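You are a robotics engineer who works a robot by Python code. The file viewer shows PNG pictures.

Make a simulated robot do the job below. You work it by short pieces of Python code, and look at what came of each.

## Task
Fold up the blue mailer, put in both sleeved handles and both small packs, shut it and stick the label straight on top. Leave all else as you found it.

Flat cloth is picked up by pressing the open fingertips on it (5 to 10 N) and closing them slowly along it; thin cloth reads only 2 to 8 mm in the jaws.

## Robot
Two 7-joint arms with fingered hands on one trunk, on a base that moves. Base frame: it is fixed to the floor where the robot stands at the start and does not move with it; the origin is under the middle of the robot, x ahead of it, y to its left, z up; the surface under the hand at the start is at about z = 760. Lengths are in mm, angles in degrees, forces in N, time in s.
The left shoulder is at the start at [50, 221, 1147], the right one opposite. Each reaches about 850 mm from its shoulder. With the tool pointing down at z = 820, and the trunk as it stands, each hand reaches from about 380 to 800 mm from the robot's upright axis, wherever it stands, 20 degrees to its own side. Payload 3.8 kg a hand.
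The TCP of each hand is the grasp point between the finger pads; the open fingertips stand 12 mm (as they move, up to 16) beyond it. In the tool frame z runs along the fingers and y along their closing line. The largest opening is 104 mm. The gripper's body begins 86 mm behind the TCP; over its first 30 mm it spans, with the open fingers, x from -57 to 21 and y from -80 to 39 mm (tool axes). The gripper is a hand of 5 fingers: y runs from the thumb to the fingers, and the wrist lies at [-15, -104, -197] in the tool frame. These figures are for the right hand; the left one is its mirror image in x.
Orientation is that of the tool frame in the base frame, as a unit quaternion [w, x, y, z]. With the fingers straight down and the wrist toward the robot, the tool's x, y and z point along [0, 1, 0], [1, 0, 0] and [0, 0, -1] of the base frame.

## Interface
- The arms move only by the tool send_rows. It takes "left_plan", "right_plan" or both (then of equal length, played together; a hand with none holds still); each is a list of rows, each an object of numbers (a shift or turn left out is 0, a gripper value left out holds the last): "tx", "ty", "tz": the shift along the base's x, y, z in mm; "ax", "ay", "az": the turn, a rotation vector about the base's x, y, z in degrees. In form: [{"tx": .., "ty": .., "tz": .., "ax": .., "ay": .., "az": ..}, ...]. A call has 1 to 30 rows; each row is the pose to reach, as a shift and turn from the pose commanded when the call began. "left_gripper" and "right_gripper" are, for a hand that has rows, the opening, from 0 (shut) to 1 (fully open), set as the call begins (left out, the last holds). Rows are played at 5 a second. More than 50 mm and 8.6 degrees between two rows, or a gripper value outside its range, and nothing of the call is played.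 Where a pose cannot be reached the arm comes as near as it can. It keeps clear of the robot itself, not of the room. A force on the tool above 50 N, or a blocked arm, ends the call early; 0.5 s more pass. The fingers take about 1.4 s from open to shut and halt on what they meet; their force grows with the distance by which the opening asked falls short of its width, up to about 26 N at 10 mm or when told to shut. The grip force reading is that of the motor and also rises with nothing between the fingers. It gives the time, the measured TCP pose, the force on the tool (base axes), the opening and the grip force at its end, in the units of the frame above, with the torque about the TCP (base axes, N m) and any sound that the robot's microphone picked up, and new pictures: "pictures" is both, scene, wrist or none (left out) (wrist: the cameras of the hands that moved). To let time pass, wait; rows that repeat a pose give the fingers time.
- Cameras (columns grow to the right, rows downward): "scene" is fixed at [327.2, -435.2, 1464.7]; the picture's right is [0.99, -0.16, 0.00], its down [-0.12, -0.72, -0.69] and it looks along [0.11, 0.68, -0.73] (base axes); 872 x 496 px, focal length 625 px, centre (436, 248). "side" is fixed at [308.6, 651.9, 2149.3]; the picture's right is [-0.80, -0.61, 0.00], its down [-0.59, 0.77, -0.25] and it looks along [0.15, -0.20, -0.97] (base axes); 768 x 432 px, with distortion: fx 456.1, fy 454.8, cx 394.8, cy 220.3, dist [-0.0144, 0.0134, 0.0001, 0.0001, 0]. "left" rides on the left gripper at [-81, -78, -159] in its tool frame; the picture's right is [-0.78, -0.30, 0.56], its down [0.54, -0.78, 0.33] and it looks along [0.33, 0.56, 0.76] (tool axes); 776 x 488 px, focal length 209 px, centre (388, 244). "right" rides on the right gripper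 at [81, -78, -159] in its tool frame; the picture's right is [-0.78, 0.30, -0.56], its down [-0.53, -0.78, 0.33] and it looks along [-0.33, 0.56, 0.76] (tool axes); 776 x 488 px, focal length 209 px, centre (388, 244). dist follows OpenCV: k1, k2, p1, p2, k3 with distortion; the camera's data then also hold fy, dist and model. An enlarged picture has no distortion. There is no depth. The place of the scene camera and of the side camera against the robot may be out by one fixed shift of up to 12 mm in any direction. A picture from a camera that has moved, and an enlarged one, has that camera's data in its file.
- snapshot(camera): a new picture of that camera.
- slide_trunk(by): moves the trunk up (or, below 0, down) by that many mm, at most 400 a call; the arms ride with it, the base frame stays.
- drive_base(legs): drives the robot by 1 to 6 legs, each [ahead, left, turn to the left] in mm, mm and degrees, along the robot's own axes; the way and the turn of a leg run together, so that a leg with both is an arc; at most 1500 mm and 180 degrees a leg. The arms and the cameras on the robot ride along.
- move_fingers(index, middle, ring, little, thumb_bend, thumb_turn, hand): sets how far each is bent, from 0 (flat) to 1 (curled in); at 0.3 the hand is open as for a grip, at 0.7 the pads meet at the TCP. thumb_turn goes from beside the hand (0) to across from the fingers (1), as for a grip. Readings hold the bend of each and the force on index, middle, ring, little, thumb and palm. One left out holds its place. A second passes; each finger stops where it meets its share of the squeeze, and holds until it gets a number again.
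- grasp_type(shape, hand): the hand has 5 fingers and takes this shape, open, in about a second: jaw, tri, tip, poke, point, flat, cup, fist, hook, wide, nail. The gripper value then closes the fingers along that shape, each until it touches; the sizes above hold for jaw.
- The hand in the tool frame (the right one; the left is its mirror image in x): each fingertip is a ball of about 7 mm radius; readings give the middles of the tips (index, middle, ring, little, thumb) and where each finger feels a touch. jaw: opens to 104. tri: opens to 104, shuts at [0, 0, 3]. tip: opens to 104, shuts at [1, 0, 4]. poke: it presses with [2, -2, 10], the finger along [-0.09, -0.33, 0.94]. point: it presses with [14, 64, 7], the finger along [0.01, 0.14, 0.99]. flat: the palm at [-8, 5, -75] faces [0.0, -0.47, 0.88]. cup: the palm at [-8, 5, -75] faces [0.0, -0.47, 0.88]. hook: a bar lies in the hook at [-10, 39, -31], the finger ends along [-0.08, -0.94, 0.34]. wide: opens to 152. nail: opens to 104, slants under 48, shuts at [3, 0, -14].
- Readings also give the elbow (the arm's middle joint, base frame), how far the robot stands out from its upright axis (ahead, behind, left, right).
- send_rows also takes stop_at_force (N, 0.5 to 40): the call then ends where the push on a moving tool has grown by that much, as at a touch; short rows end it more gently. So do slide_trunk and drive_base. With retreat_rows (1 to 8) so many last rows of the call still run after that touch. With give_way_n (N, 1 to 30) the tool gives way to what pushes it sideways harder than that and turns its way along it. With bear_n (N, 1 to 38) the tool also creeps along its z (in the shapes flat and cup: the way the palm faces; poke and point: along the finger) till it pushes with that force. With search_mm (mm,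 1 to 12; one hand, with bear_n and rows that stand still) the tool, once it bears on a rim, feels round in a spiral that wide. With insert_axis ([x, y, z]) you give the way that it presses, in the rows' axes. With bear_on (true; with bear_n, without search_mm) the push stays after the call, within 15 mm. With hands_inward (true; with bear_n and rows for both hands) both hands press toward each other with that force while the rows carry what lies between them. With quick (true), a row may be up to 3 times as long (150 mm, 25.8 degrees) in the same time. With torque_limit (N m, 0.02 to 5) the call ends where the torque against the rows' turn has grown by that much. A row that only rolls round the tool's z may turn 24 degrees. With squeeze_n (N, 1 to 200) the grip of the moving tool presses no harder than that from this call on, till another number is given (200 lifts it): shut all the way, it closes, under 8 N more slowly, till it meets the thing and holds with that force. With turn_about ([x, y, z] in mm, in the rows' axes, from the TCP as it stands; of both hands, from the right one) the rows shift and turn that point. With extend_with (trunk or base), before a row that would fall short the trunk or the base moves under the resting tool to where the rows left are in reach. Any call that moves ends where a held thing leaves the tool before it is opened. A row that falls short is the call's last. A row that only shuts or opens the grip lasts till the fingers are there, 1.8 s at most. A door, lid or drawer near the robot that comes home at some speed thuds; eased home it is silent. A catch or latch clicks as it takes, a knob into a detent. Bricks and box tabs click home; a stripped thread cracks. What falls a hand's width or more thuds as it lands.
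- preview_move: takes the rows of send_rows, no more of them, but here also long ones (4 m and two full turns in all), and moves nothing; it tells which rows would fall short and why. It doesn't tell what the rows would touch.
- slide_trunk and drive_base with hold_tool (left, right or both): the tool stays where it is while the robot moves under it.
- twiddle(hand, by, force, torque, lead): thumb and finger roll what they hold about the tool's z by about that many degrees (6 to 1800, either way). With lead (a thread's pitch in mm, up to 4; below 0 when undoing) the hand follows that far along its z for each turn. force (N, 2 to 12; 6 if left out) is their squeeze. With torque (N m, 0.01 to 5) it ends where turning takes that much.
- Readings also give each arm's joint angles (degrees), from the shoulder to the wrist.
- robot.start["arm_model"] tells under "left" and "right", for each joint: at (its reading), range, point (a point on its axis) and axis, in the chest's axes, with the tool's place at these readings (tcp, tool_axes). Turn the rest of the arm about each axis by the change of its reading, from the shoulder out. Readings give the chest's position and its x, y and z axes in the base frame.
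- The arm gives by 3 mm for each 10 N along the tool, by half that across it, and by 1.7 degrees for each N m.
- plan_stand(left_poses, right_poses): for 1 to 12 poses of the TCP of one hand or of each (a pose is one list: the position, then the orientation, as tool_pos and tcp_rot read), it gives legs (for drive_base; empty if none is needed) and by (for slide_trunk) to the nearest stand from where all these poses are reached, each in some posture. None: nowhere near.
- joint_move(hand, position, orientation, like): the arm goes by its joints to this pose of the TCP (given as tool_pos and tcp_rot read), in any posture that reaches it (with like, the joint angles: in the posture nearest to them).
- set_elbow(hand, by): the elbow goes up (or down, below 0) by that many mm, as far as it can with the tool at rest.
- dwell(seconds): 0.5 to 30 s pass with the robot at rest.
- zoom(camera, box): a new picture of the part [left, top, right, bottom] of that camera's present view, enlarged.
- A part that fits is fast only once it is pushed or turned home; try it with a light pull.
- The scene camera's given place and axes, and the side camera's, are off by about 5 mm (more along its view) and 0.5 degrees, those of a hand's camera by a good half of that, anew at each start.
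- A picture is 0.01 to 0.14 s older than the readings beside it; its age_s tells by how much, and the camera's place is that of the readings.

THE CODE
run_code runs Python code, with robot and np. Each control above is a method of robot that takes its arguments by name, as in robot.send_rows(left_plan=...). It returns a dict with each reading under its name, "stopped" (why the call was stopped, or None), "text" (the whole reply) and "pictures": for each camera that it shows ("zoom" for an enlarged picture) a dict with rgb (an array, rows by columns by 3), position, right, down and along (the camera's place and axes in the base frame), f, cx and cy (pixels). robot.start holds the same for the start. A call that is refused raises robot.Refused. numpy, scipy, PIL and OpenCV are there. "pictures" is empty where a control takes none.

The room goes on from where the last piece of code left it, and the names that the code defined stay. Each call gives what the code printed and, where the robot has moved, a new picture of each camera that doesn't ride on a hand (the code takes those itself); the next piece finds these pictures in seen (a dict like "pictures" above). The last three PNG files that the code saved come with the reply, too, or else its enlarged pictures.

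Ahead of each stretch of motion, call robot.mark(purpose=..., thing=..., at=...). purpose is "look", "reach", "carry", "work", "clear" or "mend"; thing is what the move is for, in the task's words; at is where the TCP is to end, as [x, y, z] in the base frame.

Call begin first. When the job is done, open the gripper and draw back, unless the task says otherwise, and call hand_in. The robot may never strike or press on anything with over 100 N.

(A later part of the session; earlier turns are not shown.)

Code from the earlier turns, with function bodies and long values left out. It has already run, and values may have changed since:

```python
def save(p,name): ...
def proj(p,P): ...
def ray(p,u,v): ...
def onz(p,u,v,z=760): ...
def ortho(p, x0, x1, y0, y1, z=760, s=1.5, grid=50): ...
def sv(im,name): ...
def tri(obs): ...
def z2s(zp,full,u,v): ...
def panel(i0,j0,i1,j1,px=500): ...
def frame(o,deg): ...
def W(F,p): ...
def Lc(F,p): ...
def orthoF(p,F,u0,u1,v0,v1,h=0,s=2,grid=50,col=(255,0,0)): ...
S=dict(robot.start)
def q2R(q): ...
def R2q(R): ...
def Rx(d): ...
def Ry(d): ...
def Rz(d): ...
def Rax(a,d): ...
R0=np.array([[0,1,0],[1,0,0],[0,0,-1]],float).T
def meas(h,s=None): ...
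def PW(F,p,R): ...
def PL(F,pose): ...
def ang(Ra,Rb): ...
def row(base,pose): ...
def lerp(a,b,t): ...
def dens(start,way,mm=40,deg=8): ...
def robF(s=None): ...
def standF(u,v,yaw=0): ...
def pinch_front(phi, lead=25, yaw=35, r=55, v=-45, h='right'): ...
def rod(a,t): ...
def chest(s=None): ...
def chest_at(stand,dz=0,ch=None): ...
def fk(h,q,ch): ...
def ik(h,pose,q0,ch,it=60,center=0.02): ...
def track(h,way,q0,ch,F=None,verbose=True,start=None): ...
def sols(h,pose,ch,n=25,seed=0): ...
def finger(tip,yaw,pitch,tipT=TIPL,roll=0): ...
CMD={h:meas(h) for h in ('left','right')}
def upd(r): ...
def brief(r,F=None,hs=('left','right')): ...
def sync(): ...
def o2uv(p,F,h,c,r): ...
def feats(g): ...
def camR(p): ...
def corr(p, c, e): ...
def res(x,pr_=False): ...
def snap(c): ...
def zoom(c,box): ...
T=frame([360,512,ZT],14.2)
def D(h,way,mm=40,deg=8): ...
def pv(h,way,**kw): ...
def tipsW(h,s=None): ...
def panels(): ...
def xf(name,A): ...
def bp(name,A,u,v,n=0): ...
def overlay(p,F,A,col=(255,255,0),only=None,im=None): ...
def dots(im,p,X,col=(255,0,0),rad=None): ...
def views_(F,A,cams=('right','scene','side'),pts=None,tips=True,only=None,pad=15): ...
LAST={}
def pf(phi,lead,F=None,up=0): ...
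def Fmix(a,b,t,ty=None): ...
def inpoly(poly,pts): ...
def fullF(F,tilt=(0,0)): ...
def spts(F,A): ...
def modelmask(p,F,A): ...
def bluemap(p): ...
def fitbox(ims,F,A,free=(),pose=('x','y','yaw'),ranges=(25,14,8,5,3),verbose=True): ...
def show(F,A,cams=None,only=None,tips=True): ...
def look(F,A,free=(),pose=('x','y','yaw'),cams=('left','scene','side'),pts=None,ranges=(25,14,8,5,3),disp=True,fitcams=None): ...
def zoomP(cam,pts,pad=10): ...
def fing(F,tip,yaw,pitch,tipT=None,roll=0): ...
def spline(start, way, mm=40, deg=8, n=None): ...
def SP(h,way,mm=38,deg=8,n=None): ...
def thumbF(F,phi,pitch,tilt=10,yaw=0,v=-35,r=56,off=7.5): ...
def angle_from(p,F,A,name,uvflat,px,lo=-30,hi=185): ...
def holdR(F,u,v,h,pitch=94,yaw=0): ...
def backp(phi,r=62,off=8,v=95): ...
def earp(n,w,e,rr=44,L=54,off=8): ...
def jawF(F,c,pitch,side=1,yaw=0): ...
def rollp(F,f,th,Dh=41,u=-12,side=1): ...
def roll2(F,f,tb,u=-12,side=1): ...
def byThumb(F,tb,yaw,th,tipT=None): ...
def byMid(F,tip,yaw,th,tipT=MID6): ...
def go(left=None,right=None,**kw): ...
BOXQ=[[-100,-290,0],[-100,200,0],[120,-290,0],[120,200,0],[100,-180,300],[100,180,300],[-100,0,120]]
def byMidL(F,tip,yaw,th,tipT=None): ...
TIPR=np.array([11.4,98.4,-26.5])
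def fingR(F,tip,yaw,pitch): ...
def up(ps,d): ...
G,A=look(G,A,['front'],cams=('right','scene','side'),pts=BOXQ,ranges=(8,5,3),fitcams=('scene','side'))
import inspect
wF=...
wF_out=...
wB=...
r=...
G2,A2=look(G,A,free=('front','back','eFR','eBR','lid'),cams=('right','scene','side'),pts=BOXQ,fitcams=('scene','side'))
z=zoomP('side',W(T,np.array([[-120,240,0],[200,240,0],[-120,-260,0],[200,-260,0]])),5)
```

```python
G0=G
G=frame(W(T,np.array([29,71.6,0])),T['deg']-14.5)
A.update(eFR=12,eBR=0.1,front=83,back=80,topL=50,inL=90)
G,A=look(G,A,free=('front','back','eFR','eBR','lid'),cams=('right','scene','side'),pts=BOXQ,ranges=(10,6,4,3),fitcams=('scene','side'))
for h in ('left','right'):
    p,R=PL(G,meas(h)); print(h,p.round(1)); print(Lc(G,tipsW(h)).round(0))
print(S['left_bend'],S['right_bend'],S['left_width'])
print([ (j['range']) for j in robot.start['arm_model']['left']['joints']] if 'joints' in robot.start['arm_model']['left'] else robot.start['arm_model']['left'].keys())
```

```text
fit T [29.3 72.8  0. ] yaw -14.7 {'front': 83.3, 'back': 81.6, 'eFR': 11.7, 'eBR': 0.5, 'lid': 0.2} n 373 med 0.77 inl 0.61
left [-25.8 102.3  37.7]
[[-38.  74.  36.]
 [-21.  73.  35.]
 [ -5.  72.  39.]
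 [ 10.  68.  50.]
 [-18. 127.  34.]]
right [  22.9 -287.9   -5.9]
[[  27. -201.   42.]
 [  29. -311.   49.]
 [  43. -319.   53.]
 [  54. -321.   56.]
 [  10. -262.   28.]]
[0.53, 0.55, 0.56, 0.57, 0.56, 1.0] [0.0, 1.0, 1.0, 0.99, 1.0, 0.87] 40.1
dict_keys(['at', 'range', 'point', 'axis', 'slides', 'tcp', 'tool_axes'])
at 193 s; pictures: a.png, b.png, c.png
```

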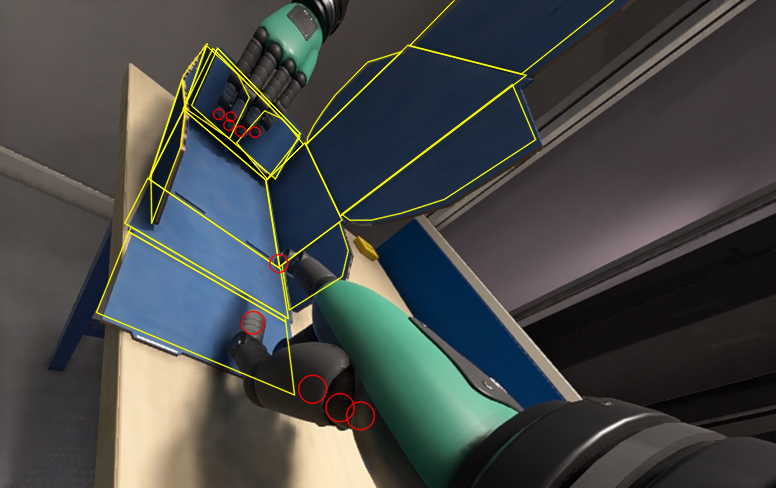

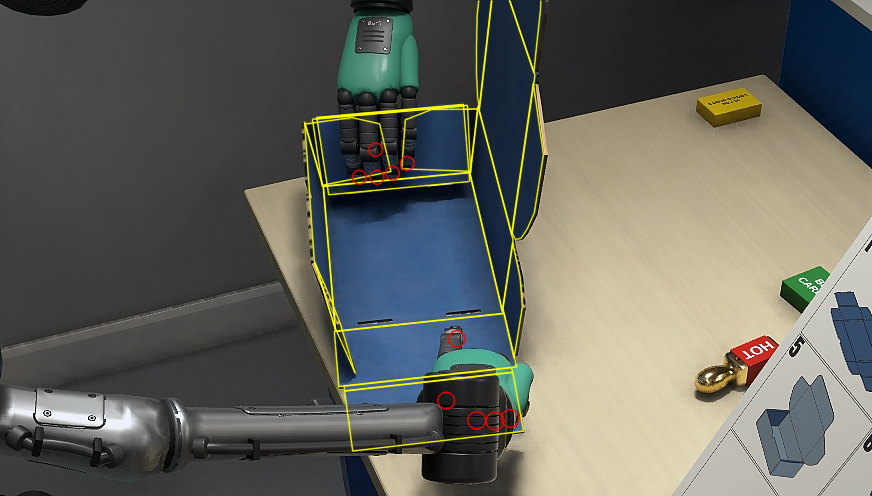

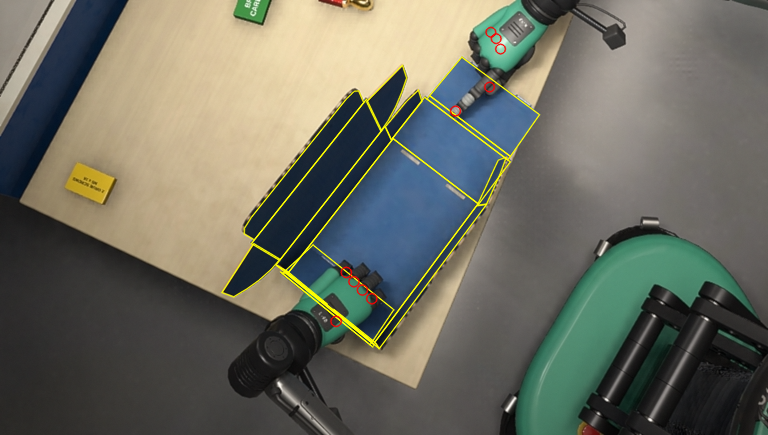

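```python
def vee(F,c,tilt,yaw=0,pit=0):
    # right hand, closing line along u, fingers pointing down and toward +v by tilt
    R=Rz(yaw)@Rx(tilt)@Ry(pit)@R0
    return PW(F,np.array(c,float),R)
print((Rx(45)@R0).round(2))
print(robot.start['arm_model']['right']['range'],robot.start['arm_model']['left']['range'])
P0=vee(G,[0,-228,88],45,-8)
mid=lerp(CMD['right'],P0,0.35); mid=(mid[0]+W(G,np.array([0,-12,22.]))-W(G,np.zeros(3)),mid[1])
way=[mid,P0]
pl=SP('right',way,38,8.2)
for w in pl:
    p,R=PL(G,w); tp=np.array(S['right_fingertips']); print(p.round(),'idx',(p+R@tp[0]).round(),'thumb',(p+R@tp[4]).round(),'lit',(p+R@tp[3]).round())
o,wst=track('right',way+[vee(G,[8,-175,42],45),vee(G,[0,-125,42],45),vee(G,[0,-70,42],45),vee(G,[0,-130,90],30),vee(G,[-23,-112,68],0,0,-8)],S['right_joint angles'],chest(),G)
print(PL(G,CMD['left'])[0])
```

```text
[[ 0.    1.    0.  ]
 [ 0.71  0.    0.71]
 [ 0.71  0.   -0.71]]
[[-66.0, 170.0], [-23.0, 147.0], [-147.0, 147.0], [2.0, 144.0], [-164.0, 164.0], [-115.0, 115.0], [-172.0, 172.0]] [[-66.0, 170.0], [-23.0, 147.0], [-147.0, 147.0], [2.0, 144.0], [-164.0, 164.0], [-115.0, 115.0], [-172.0, 172.0]]
[  22. -286.    9.] idx [  38. -202.   60.] thumb [  14. -260.   45.] lit [  52. -325.   67.]
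[  20. -284.   24.] idx [  48. -205.   77.] thumb [  17. -259.   61.] lit [  49. -329.   78.]
[  18. -281.   36.] idx [  58. -209.   92.] thumb [  20. -258.   75.] lit [  45. -332.   87.]
[  16. -279.   47.] idx [  66. -213.  102.] thumb [  22. -257.   86.] lit [  40. -334.   94.]
[  14. -275.   54.] idx [  74. -219.  109.] thumb [  25. -257.   94.] lit [  34. -335.   97.]
[  12. -271.   62.] idx [  81. -224.  115.] thumb [  27. -256.  102.] lit [  28. -335.  101.]
[  10. -266.   69.] idx [  87. -229.  120.] thumb [  29. -254.  108.] lit [  21. -333.  104.]
[   8. -260.   75.] idx [  92. -234.  123.] thumb [  30. -252.  114.] lit [  13. -329.  107.]
[   6. -253.   80.] idx [  94. -239.  124.] thumb [  31. -250.  118.] lit [   5. -324.  109.]
[   4. -245.   84.] idx [  96. -243.  123.] thumb [  31. -246.  120.] lit [  -3. -317.  110.]
[   2. -237.   87.] idx [  95. -246.  120.] thumb [  31. -243.  121.] lit [ -11. -309.  110.]
[   0. -228.   88.] idx [  94. -249.  115.] thumb [  30. -239.  120.] lit [ -20. -299.  109.]
[ 57  57 -64  81 124 -39 -49] err 0 0 worst 0 elbow [-333. -559.  274.] wrist [ -36. -443.  190.]
[ 51  64 -63 109  44 -28  86] err 0 0 worst 0 elbow [-362. -581.  280.] wrist [-124. -362.  217.]
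[ 54  53 -69  98  52 -23  71] err 0 0 worst 0 elbow [-329. -544.  252.] wrist [ -96. -325.  171.]
[ 50  45 -65  99  41 -29  78] err 0 0 worst 0 elbow [-322. -516.  225.] wrist [-104. -275.  171.]
[ 49  36 -63  96  33 -34  81] err 0 0 worst 0 elbow [-309. -476.  202.] wrist [-104. -220.  171.]
[ 57  43 -63 105  39 -53  75] err 0 0 worst 0 elbow [-299. -507.  243.] wrist [-104. -242.  253.]
[ 64  29 -75 105  17 -83  77] err 0 0 worst 0 elbow [-260. -438.  238.] wrist [-154. -127.  249.]
[-25.20265596 100.87133114  40.9       ]
at 193 s; pictures: none, as the robot has not moved
```

```python
robot.mark(purpose='reach',thing='right ears of the blue mailer',at=[float(x) for x in P0[0]])
L0=CMD['left']; L1=up(L0,-3.5)
pL=[lerp(L0,L1,min(1,(i+1)/4)) for i in range(len(pl))]
r=go(left=pL,right=pl,F=G,left_gripper=0.28,squeeze_n=9)
r=upd(robot.grasp_type(shape='wide',hand='right')); brief(r,G)
print(S['right_fingertips'],S['right_bend'])
print(Lc(G,tipsW('right')).round())
G,A=look(G,A,free=('front','back','eFR','eBR','lid'),cams=('right','scene','side'),pts=BOXQ,ranges=(10,6,4,3),fitcams=('scene','side'))
```

```text
t 195.9 stopped: None
  left p [-25.2 102.5  35.8] err 2.3 0.6 F [-1.2  0.2  4.6] w 38.2 ff [6.0, 0.4, 0.1, 0.0, 7.0, 0.0] q [56, 23, -29, 57, 75, -100, -92]
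  right p [   0.8 -231.9   87.2] err 4.0 0.3 F [-0.6 -0.2  0.4] w 50.2 ff [0.0, 0.0, 0.1, 0.0, 0.0, 0.1] q [120, 53, -147, 109, 162, 16, -1]
  * left_touch : [[-6.5, 24.7, 5.8], [8.7, 20.9, 6.3], None, None, [4.0, -18.4, 1.9]]
  * left joints allow a turn about the tool's z of : [40.0, -220.0]
  * right joints allow a turn about the tool's z of : [0.0, -10.0]
t 196.8 stopped: None
  left p [-25.4 102.5  35.9] err 2.2 0.6 F [-0.3  1.3  4. ] w 38.2 ff [6.0, 0.5, 0.0, 0.0, 7.2, 0.0] q [56, 23, -29, 57, 75, -100, -92]
  right p [   0.6 -231.9   87.2] err 4.0 0.4 F [ 1.3 -0.1  0.7] w 127.6 ff [0.0, 0.1, 0.1, 0.1, 0.0, 0.1] q [120, 53, -147, 109, 162, 16, -1]
  * left_touch : [[-8.0, 24.3, 6.2], [9.1, 20.9, 7.4], None, None, [4.0, -18.4, 2.3]]
[[6.4, 83.3, -14.7], [-11.3, 81.6, -12.0], [-28.1, 74.3, -11.1], [-45.5, 71.0, -29.9], [3.2, -81.2, -12.2]] [0.14, 0.17, 0.2, 0.1, 0.0, 0.82]
[[  82. -249.  102.]
 [  79. -259.   88.]
 [  71. -269.   75.]
 [  64. -294.   76.]
 [ -81. -227.   98.]]
fit T [24.4 72.3  0. ] yaw -17.0 {'front': 83.6, 'back': 81.4, 'eFR': 12.0, 'eBR': 3.3, 'lid': 0.7} n 378 med 0.74 inl 0.62
at 197 s; pictures: scene, side, a.png, b.png, c.png
```

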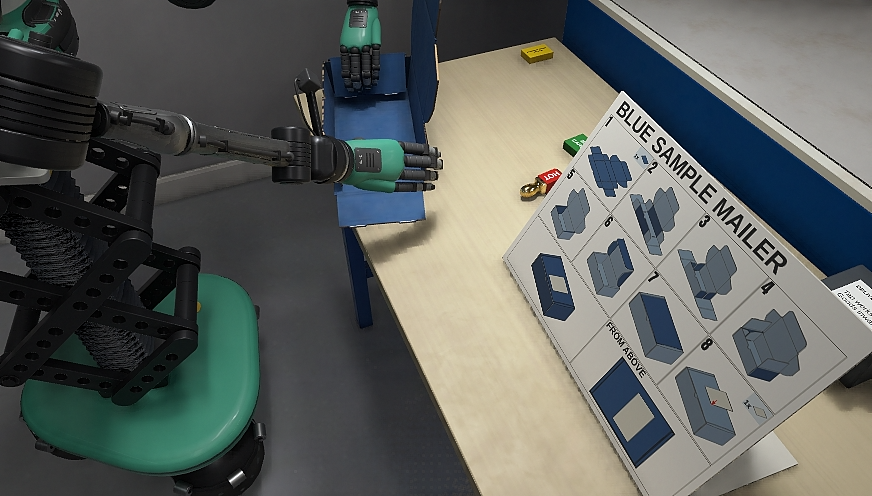

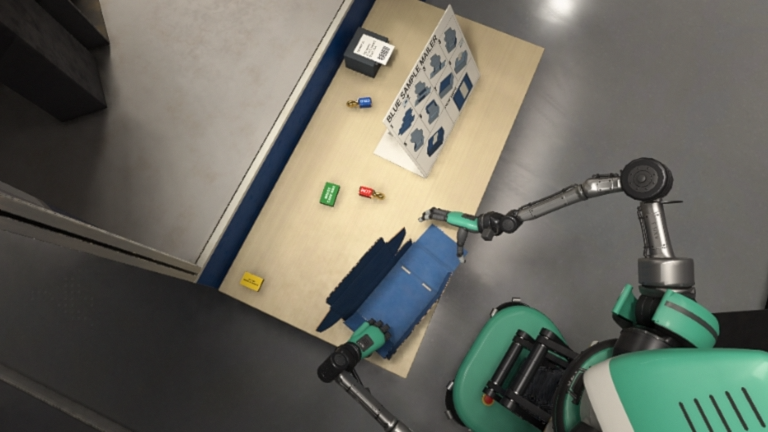

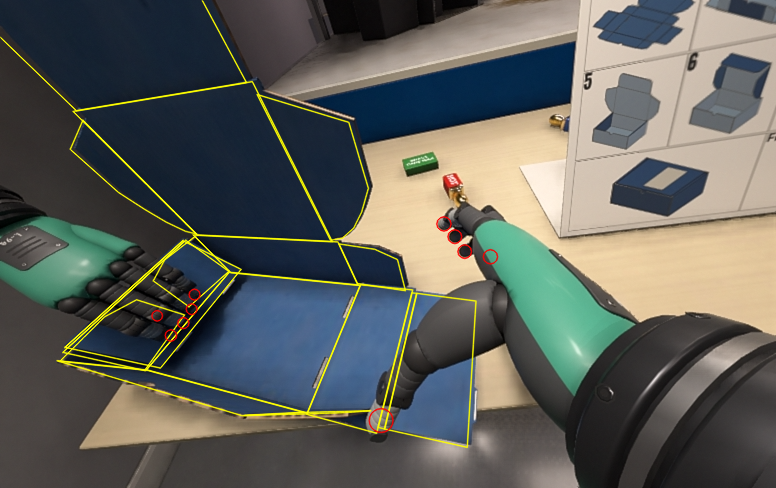

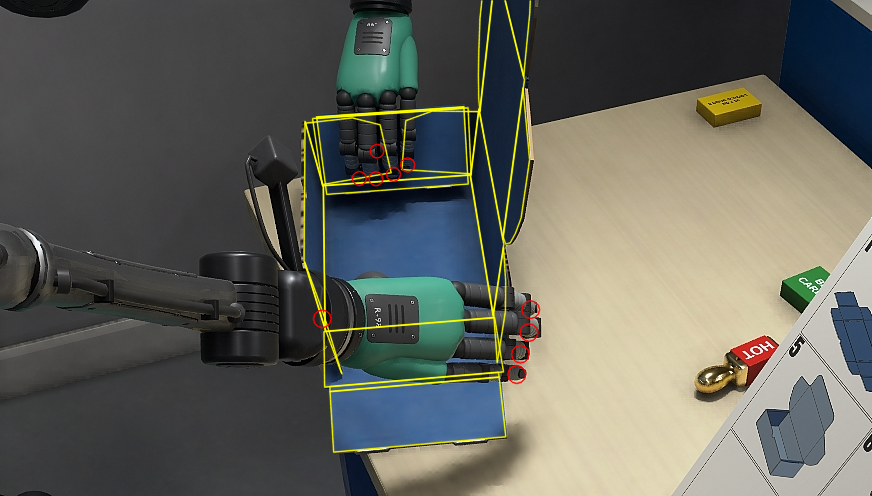

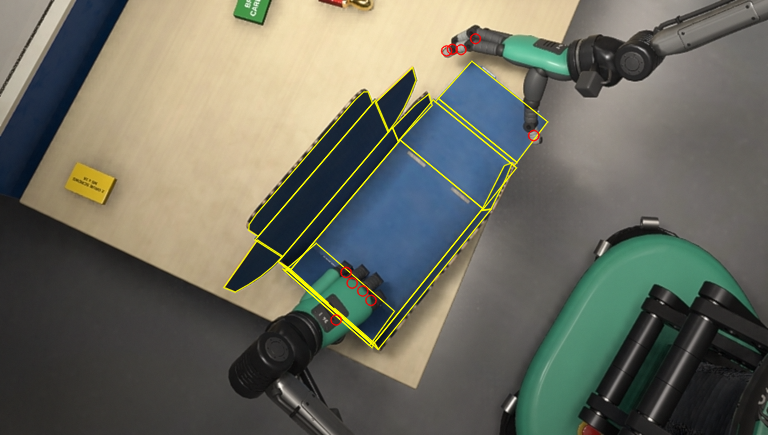

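```python
for n in ('eFR','eBR'):
    t=1 if n[1]=='B' else -1
    for (uu,vv) in ((80,189.5),(110,189.5),(135.5,189.5),(148,164),(151,117.6)):
        print(n,bp(n,A,t*uu,-vv).round(1))
print(Lc(G,np.array(S['right_elbow'])).round())
way=[vee(G,[2,-200,62],45,-10),vee(G,[7,-175,42],45,-6),vee(G,[7,-160,40],45,0),vee(G,[0,-125,42],45),vee(G,[0,-70,42],45),vee(G,[0,-130,90],30),vee(G,[-23,-112,68],0,0,-8)]
r=pv('right',way); print(r['text'])
```

```text
eFR [ -62.  -187.9    6.1]
eFR [ -65.3 -187.9   36. ]
eFR [ -68.1 -187.9   61.3]
eFR [ -74.8 -163.    73.1]
eFR [ -84.7 -117.6   75. ]
eBR [  73.  -189.4    5.1]
eBR [  77.5 -189.4   34.7]
eBR [  81.3 -189.4   59.9]
eBR [  84.6 -163.9   72.1]
eBR [  87.6 -117.6   74.7]
[-267. -555.  431.]
right hand would fall short: row 6, 7 (row 6: joint 3, 5 at its end (1 is at the shoulder); short by 66.0 mm and 14.0 degrees; another posture of the arm reaches the last pose; with extend_with the robot looks for a place from which the rows are in reach)
right hand would fall short: row 6, 7 (row 6: joint 3, 5 at its end (1 is at the shoulder); short by 66.0 mm and 14.0 degrees; another posture of the arm reaches the last pose; with extend_with the robot looks for a place from which the rows are in reach)
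right fingertips at the last pose, as now bent (base frame): [[419.0, 477.0, 856.0], [418.0, 460.0, 854.0], [414.0, 444.0, 856.0], [404.0, 426.0, 871.0], [254.0, 482.0, 832.0]]
at 197 s; pictures: scene, side
```

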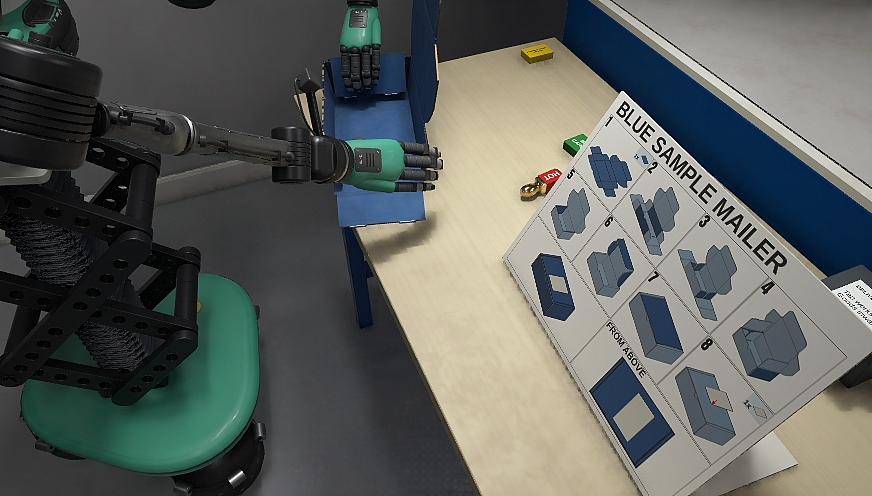

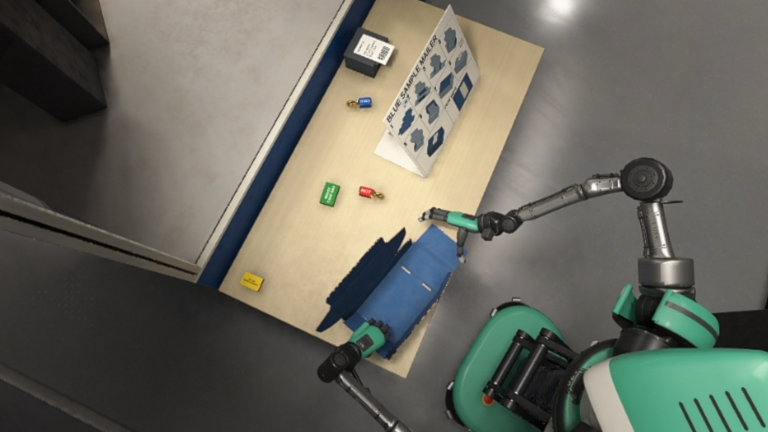

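```python
def veeT(F,m,tilt,yaw=0,zt=-13.5,xt=4.8):
    R=Rz(yaw)@Rx(tilt)@R0
    return PW(F,np.array(m,float)-R@np.array([xt,1,zt]),R)
w1=[veeT(G,[0,-214,68],45,-8),veeT(G,[1,-197,51],45,-8),veeT(G,[10,-184,50],45,-3),veeT(G,[10,-171,51],45,0)]
w2=[veeT(G,[4,-158,53],45,0,-8),veeT(G,[1,-139,55],45,0,-4)]
w3=[veeT(G,[0,-139,55],45,0,0),veeT(G,[0,-135,45],45,0,4),veeT(G,[0,-70,42],45,0,4)]
q0=S['right_joint angles']
o,wst=track('right',w1+w2+w3,q0,chest(),G)
tp=np.array(S['right_fingertips'])
for w in w1:
    p,R=PL(G,w); print((p+tp@R.T).round().tolist())
print('joint interpolation to other branch')
qa=np.array(q0,float)
qb,ep,er,P=ik('right',w1[0],np.array([51,64,-63,109,44,-28,86.]),chest(),it=60,center=0.1); print(qb.round(),ep,er)
for s in np.linspace(0,1,9):
    p,R=fk('right',qa+(qb-qa)*s,chest())[:2]; p,R=PL(G,(p,R)); print(round(s,2),p.round(),(p+tp[[0,3,4]]@R.T).round().tolist())
```

```text
[ 113   49 -145  110  162   25    1] err 0 0 worst 1 elbow [-249. -542.  414.] wrist [-124. -342.  184.]
[ 109   45 -142  107  162   27    1] err 0 0 worst 1 elbow [-237. -527.  400.] wrist [-123. -325.  167.]
[ 107   44 -140  103  157   21    3] err 0 0 worst 1 elbow [-232. -521.  394.] wrist [-103. -322.  166.]
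[ 106   42 -139  101  154   18    6] err 0 0 worst 1 elbow [-227. -513.  394.] wrist [ -95. -315.  167.]
[ 109   41 -141  103  156   20    6] err 0 0 worst 1 elbow [-224. -506.  404.] wrist [-101. -306.  173.]
[ 110   37 -142  104  159   22    7] err 0 0 worst 1 elbow [-217. -492.  412.] wrist [-104. -290.  178.]
[ 111   38 -143  104  158   22    7] err 0 0 worst 1 elbow [-218. -494.  415.] wrist [-105. -292.  180.]
[ 110   38 -142  103  158   22    7] err 0 0 worst 1 elbow [-217. -493.  409.] wrist [-105. -291.  173.]
[ 111   22 -145   99  162   27   16] err 1 0 worst 2 elbow [-192. -422.  420.] wrist [-105. -228.  169.]
[[82.0, -225.0, 70.0], [78.0, -235.0, 56.0], [70.0, -246.0, 43.0], [63.0, -270.0, 44.0], [-81.0, -203.0, 66.0]]
[[83.0, -208.0, 53.0], [79.0, -218.0, 39.0], [71.0, -229.0, 26.0], [64.0, -253.0, 27.0], [-80.0, -186.0, 49.0]]
[[92.0, -188.0, 52.0], [90.0, -199.0, 38.0], [82.0, -209.0, 25.0], [77.0, -235.0, 26.0], [-72.0, -180.0, 48.0]]
[[92.0, -171.0, 53.0], [91.0, -181.0, 39.0], [83.0, -193.0, 26.0], [80.0, -218.0, 27.0], [-72.0, -171.0, 49.0]]
joint interpolation to other branch
[ 39.  58. -55. 110.  31. -31.  92.] 1.9180658151581824e-07 1.0195546608119396e-07
0.0 [  13. -231.   87.] [[96.0, -245.0, 102.0], [79.0, -291.0, 76.0], [-68.0, -230.0, 98.0]]
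0.12 [ -22. -171.   92.] [[62.0, -172.0, 103.0], [52.0, -217.0, 72.0], [-102.0, -184.0, 104.0]]
0.25 [ -55. -130.   96.] [[29.0, -121.0, 106.0], [24.0, -164.0, 71.0], [-132.0, -155.0, 110.0]]
0.38 [ -78. -107.   98.] [[5.0, -91.0, 106.0], [3.0, -133.0, 70.0], [-153.0, -139.0, 112.0]]
0.5 [-89. -99.  94.] [[-6.0, -80.0, 101.0], [-7.0, -122.0, 66.0], [-162.0, -133.0, 109.0]]
0.62 [ -84. -103.   86.] [[-2.0, -86.0, 93.0], [-3.0, -130.0, 59.0], [-158.0, -136.0, 102.0]]
0.75 [ -66. -122.   75.] [[18.0, -112.0, 82.0], [13.0, -157.0, 51.0], [-142.0, -147.0, 91.0]]
0.88 [ -36. -156.   63.] [[48.0, -158.0, 73.0], [37.0, -204.0, 45.0], [-116.0, -168.0, 78.0]]
1.0 [  -0. -208.   55.] [[82.0, -225.0, 70.0], [63.0, -270.0, 44.0], [-81.0, -203.0, 66.0]]
at 197 s; pictures: none, as the robot has not moved
```

```python
robot.mark(purpose='reach',thing='right ears of the blue mailer',at=[float(x) for x in w1[-1][0]])
r=go(right=D('right',w1,22,8),F=G)
print(Lc(G,tipsW('right')).round())
G1,A1=look(G,A,free=('front','back','eFR','eBR','lid'),cams=('right','scene','side'),pts=np.array([[-110,-100,0],[110,-100,0],[-110,-240,0],[110,-240,0],[-110,130,80],[110,130,80],[0,-200,150]]),ranges=(10,6,4,3),fitcams=('scene','side'))
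```

```text
t 198.6 stopped: None
  left p [-25.9 104.9  36.8] err 3.5 0.9 F [-1.4  6.8  5.8] w 37.7 ff [3.3, 0.0, 0.1, 0.1, 10.2, 0.1] q [56, 23, -29, 57, 75, -100, -92]
  right p [   9.8 -173.2   38.2] err 8.3 0.6 F [ 0.  -8.7  0.2] w 151.9 ff [5.8, 0.0, 0.0, 0.0, 3.6, 0.0] q [106, 45, -138, 101, 155, 17, 3]
  * left_touch : [[-7.0, 20.9, 5.9], None, None, None, [3.2, -22.6, 3.3]]
  * right_touch : [[6.5, 86.5, -13.9], None, None, None, [2.7, -66.0, -22.0]]
  * right joints allow a turn about the tool's z of : [10.0, -10.0]
[[  96. -183.   52.]
 [  93. -191.   39.]
 [  92. -205.   32.]
 [  88. -235.   32.]
 [ -75. -184.   47.]]
fit T [22.1 82.8  0. ] yaw -14.5 {'front': 90.8, 'back': 73.5, 'eFR': -1066.1, 'eBR': 4.1, 'lid': 8.3} n 408 med 0.75 inl 0.59
at 199 s; pictures: scene, side, a.png, b.png, c.png
```

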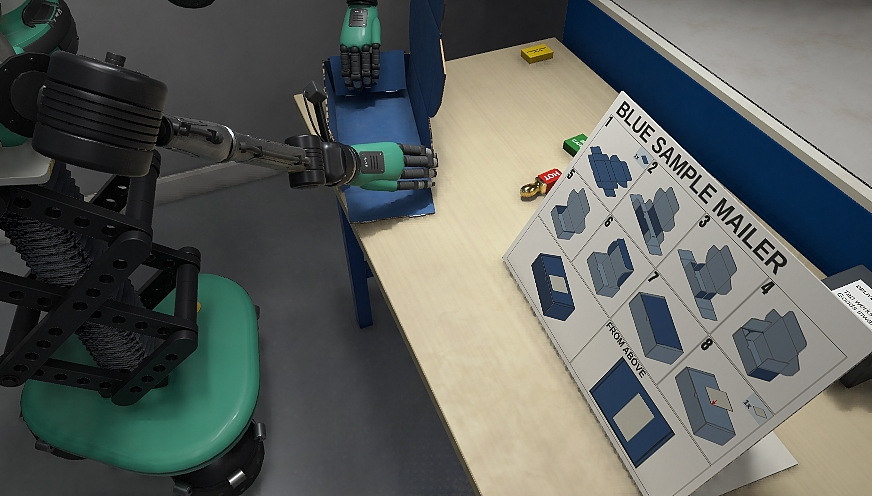

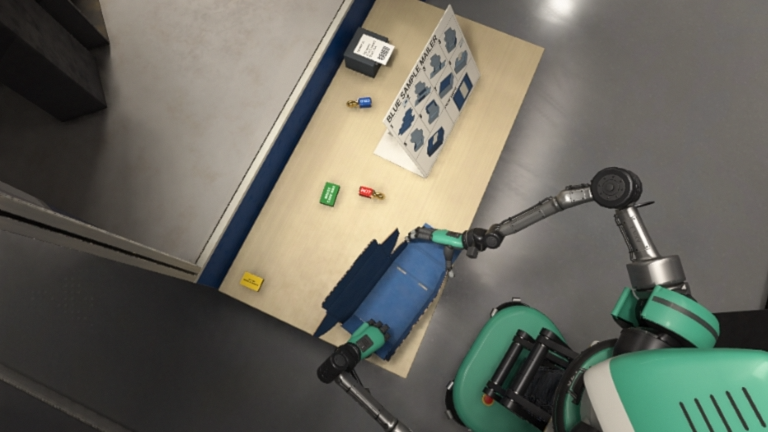

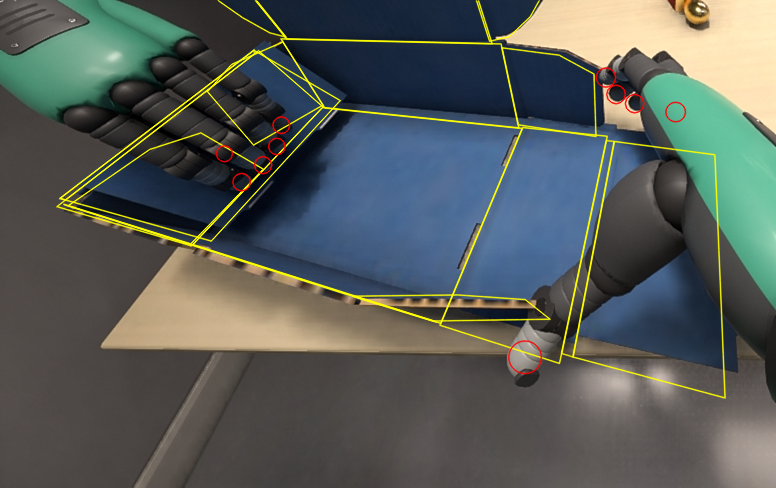

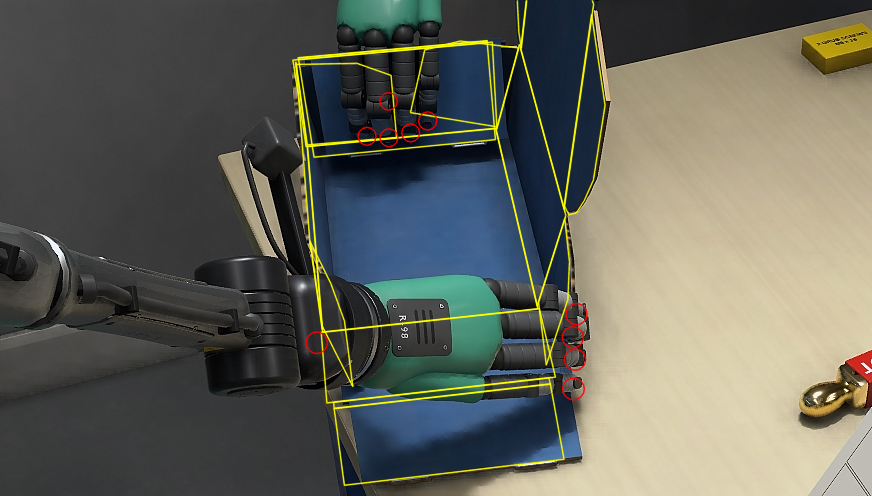

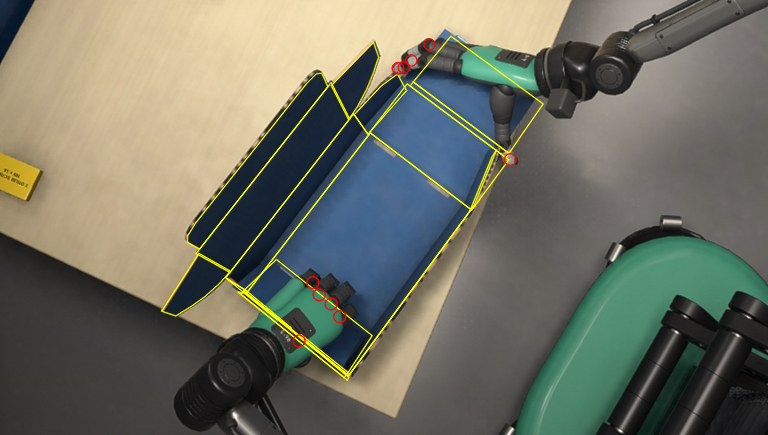

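```python
G1=frame(W(T,np.array([32,82,0])),T['deg']-14.0)
A1=dict(A); A1.update(front=83,back=81,eFR=14,eBR=3,lid=0)
G1,A1=fitbox([LAST['scene'],LAST['side'],LAST['right']],G1,A1,('front','back','eFR','eBR','lid'),('x','y','yaw'),(8,5,4,3))
z=zoom('right',[470,10,730,200]); im=z['rgb'].copy(); dots(im,z,tipsW('right'),rad=7); sv(im,'a.png')
z=zoom('right',[440,220,680,400]); im=z['rgb'].copy(); dots(im,z,tipsW('right'),rad=7); sv(im,'b.png')
sv(overlay(LAST['side'],G1,A1),'c.png')
print(Lc(G1,tipsW('right')).round()); print(S['right_fingertips'],S['right_bend'])
for n in ('eFR','eBR'):
    t=1 if n[1]=='B' else -1
    print(n,[bp(n,A1,t*uu,-vv).round().tolist() for (uu,vv) in ((110,189.5),(135.5,189.5),(148,164))])
```

```text
fit T [33.3 80.5  0. ] yaw -14.5 {'front': 82.3, 'back': 82.3, 'eFR': 11.4, 'eBR': 5.3, 'lid': -0.3} n 462 med 0.68 inl 0.66
[[  81. -197.   52.]
 [  78. -205.   39.]
 [  77. -219.   32.]
 [  71. -248.   32.]
 [ -90. -191.   47.]]
[[3.2, 86.3, -16.2], [-11.4, 82.9, -12.6], [-26.6, 82.7, -17.1], [-47.3, 78.5, -38.6], [-2.1, -84.6, -14.8]] [0.11, 0.16, 0.13, 0.0, 0.0, 1.0]
eFR [[-67.0, -188.0, 36.0], [-70.0, -188.0, 61.0], [-77.0, -163.0, 73.0]]
eBR [[74.0, -189.0, 35.0], [78.0, -189.0, 60.0], [82.0, -164.0, 72.0]]
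at 199 s; pictures: a.png, b.png, c.png
```

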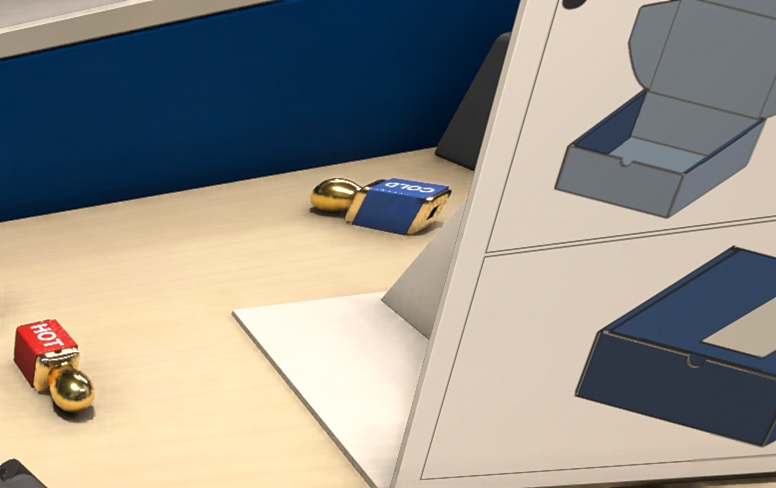

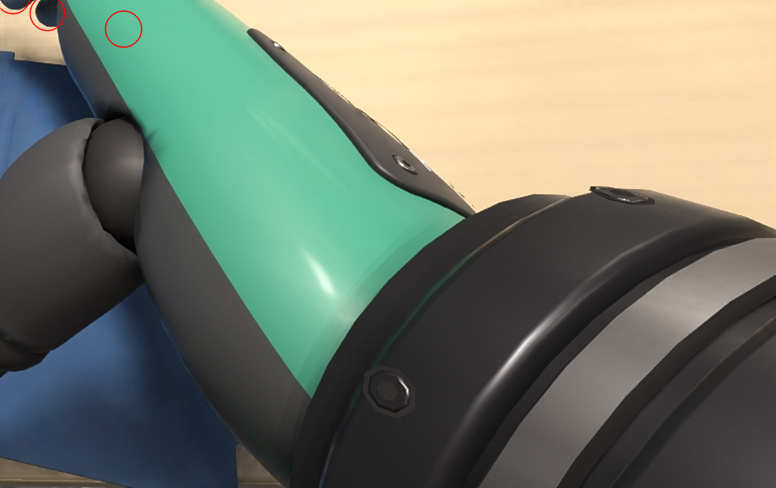

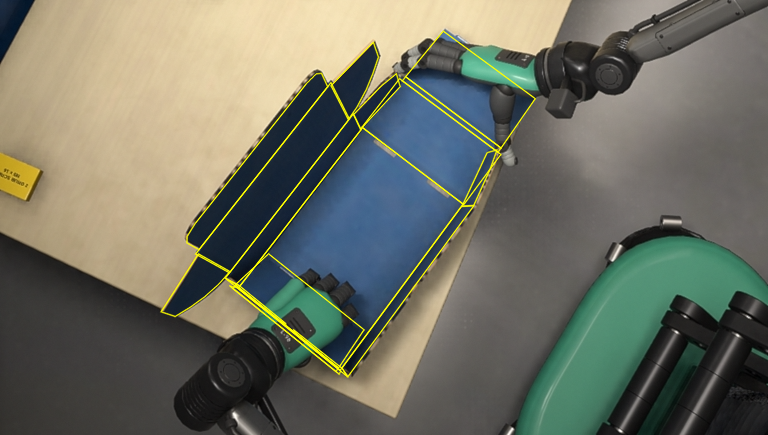

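```python
G,A=G1,A1
tgt=veeT(G,[1,-193,49],45,0,0)
robot.mark(purpose='work',thing='right ears of the blue mailer',at=[float(x) for x in tgt[0]])
r=go(right=[lerp(CMD['right'],tgt,0.6),tgt,tgt],F=G,right_gripper=0.70)
print(S['right_fingertips'],S['right_bend']); print(Lc(G,tipsW('right')).round())
A.update(eFR=28,eBR=25)
RQ=np.array([[-110,-100,0],[110,-100,0],[-110,-240,0],[110,-240,0],[-110,130,80],[110,130,80],[0,-200,150]])
G1,A1=look(G,A,free=('front','back','eFR','eBR','lid'),cams=('right','scene','side'),pts=RQ,ranges=(10,6,4,3))
```

```text
t 199.7 stopped: None
  left p [-26.4  96.1  35.6] err 4.0 0.9 F [-0.   5.3  4.5] w 38.8 ff [3.8, 0.0, 0.1, 0.0, 9.3, 0.0] q [56, 23, -29, 57, 75, -100, -92]
  right p [   2.1 -201.1   46.6] err 5.2 0.2 F [-0.4 -4.   2.5] w 109.0 ff [3.2, 0.0, 0.0, 0.1, 0.4, 0.1] q [104, 49, -134, 100, 150, 10, 3]
  * left_touch : [[-7.1, 20.7, 6.3], None, None, None, [3.4, -22.7, 2.8]]
  * right_touch : [[8.2, 65.1, 3.9], None, None, None, [4.9, -62.3, 4.3]]
  * right joints allow a turn about the tool's z of : [10.0, -10.0]
[[5.1, 63.9, 1.5], [-10.3, 61.2, 4.2], [-27.0, 60.7, -2.0], [-43.2, 57.1, -19.4], [0.8, -63.9, -1.6]] [0.26, 0.29, 0.29, 0.29, 0.16, 0.98]
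[[  66. -196.   49.]
 [  63. -205.   36.]
 [  63. -221.   29.]
 [  59. -245.   30.]
 [ -62. -202.   48.]]
fit T [33.1 77.2  0. ] yaw -13.7 {'front': 83.3, 'back': 82.4, 'eFR': 14.5, 'eBR': 15.7, 'lid': -0.4} n 480 med 0.8 inl 0.55
at 200 s; pictures: scene, side, a.png, b.png, c.png
```

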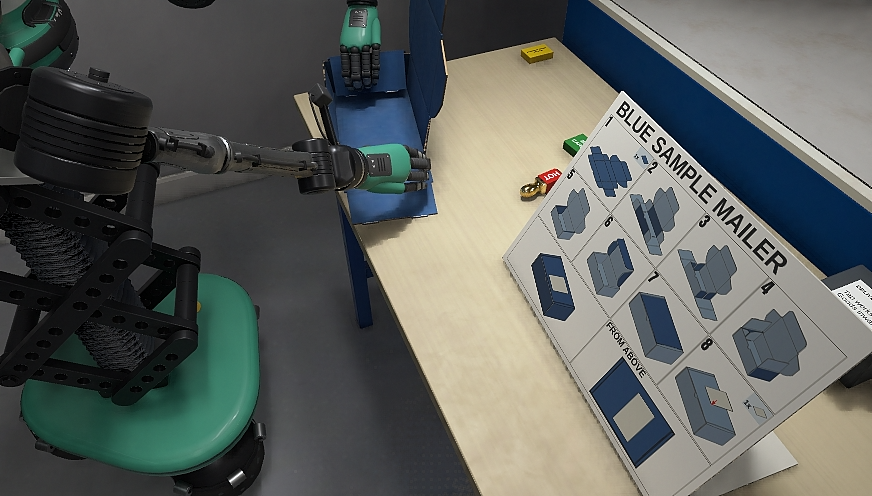

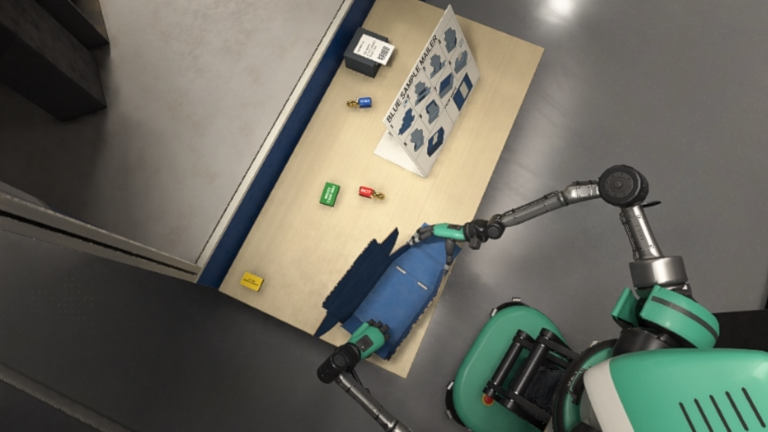

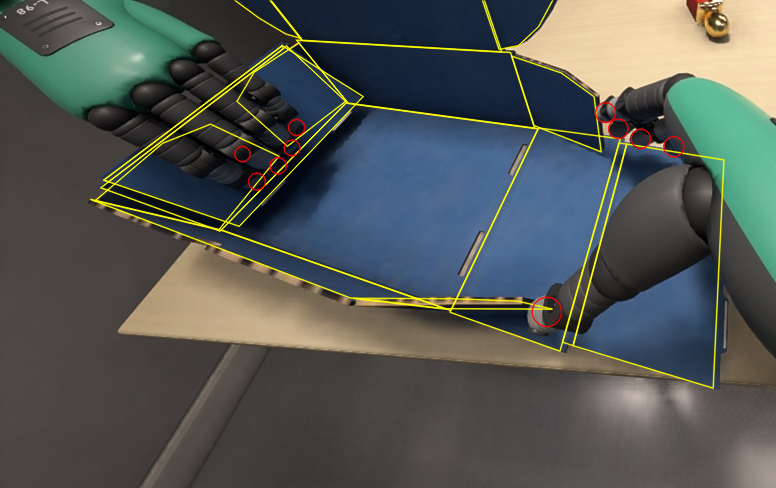

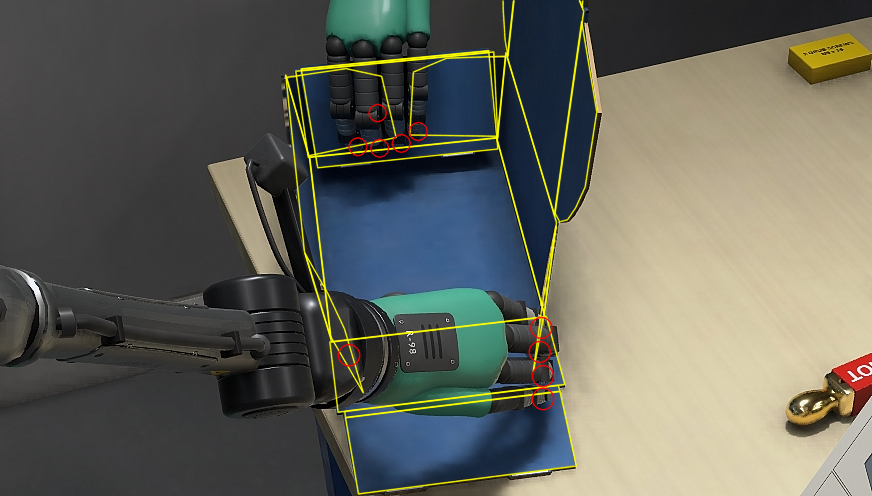

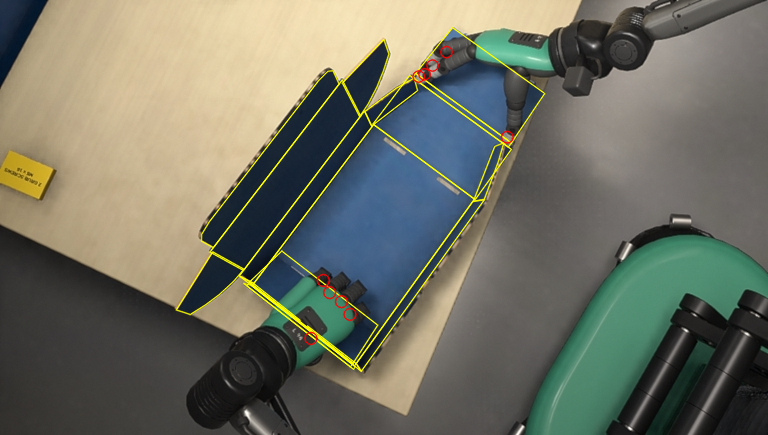

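```python
Gp=G
t1=veeT(Gp,[1,-190,49],45,-2.5,0)
r=go(right=[t1],F=Gp)
t2=veeT(Gp,[2,-184,49],45,-2.5,2.5)
r=go(right=[t2,t2],F=Gp,right_gripper=0.55)
print(S['right_fingertips'],S['right_bend']); print(Lc(G,tipsW('right')).round())
G,A=G1,A1; A.update(eFR=28,eBR=28)
G1,A1=look(G,A,free=('front','back','eFR','eBR','lid'),cams=('right','scene','side'),pts=RQ,ranges=(10,6,4,3))
```

```text
t 200.5 stopped: None
  left p [-26.4  96.2  35.6] err 4.1 0.9 F [-0.2  6.3  3.9] w 38.8 ff [3.8, 0.0, 0.0, 0.0, 9.0, 0.0] q [56, 23, -29, 57, 75, -100, -92]
  right p [   1.4 -196.5   47.5] err 4.0 0.4 F [-1.2 -4.3  1.9] w 106.1 ff [4.6, 0.1, 0.0, 0.0, 0.5, 0.1] q [107, 47, -137, 101, 153, 14, 4]
  * left_touch : [[-6.6, 21.1, 6.7], None, None, None, [3.6, -22.0, 3.0]]
  * right_touch : [[8.9, 56.5, 7.7], None, None, None, [2.8, -54.6, 2.7]]
  * right joints allow a turn about the tool's z of : [10.0, -10.0]
t 201.4 stopped: None
  left p [-26.4  95.6  35.5] err 3.6 0.9 F [-0.8  4.5  3.4] w 39.2 ff [4.4, 0.0, 0.1, 0.0, 8.4, 0.1] q [56, 23, -29, 57, 75, -100, -92]
  right p [   1.5 -192.6   46.7] err 3.6 0.4 F [-0.8 -2.8  2.5] w 87.9 ff [4.2, 0.1, 0.0, 0.0, 0.8, 0.1] q [107, 46, -138, 101, 154, 15, 4]
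  * left_touch : [[-7.0, 21.7, 6.6], None, None, None, [3.5, -22.2, 2.7]]
  * right_touch : [[7.8, 52.6, 9.4], None, None, None, [3.1, -46.1, 4.4]]
  * right joints allow a turn about the tool's z of : [10.0, -10.0]
[[5.2, 49.3, 6.0], [-11.1, 50.1, 4.3], [-28.5, 49.4, 1.1], [-43.5, 49.4, -15.1], [-0.7, -52.5, 1.8]] [0.36, 0.37, 0.38, 0.39, 0.38, 0.98]
[[  51. -187.   46.]
 [  51. -200.   36.]
 [  50. -214.   26.]
 [  49. -236.   26.]
 [ -51. -189.   45.]]
fit T [34.5 76.3  0. ] yaw -12.8 {'front': 83.0, 'back': 81.9, 'eFR': 28.1, 'eBR': 32.2, 'lid': 0.3} n 499 med 0.72 inl 0.64
at 201 s; pictures: scene, side, a.png, b.png, c.png
```

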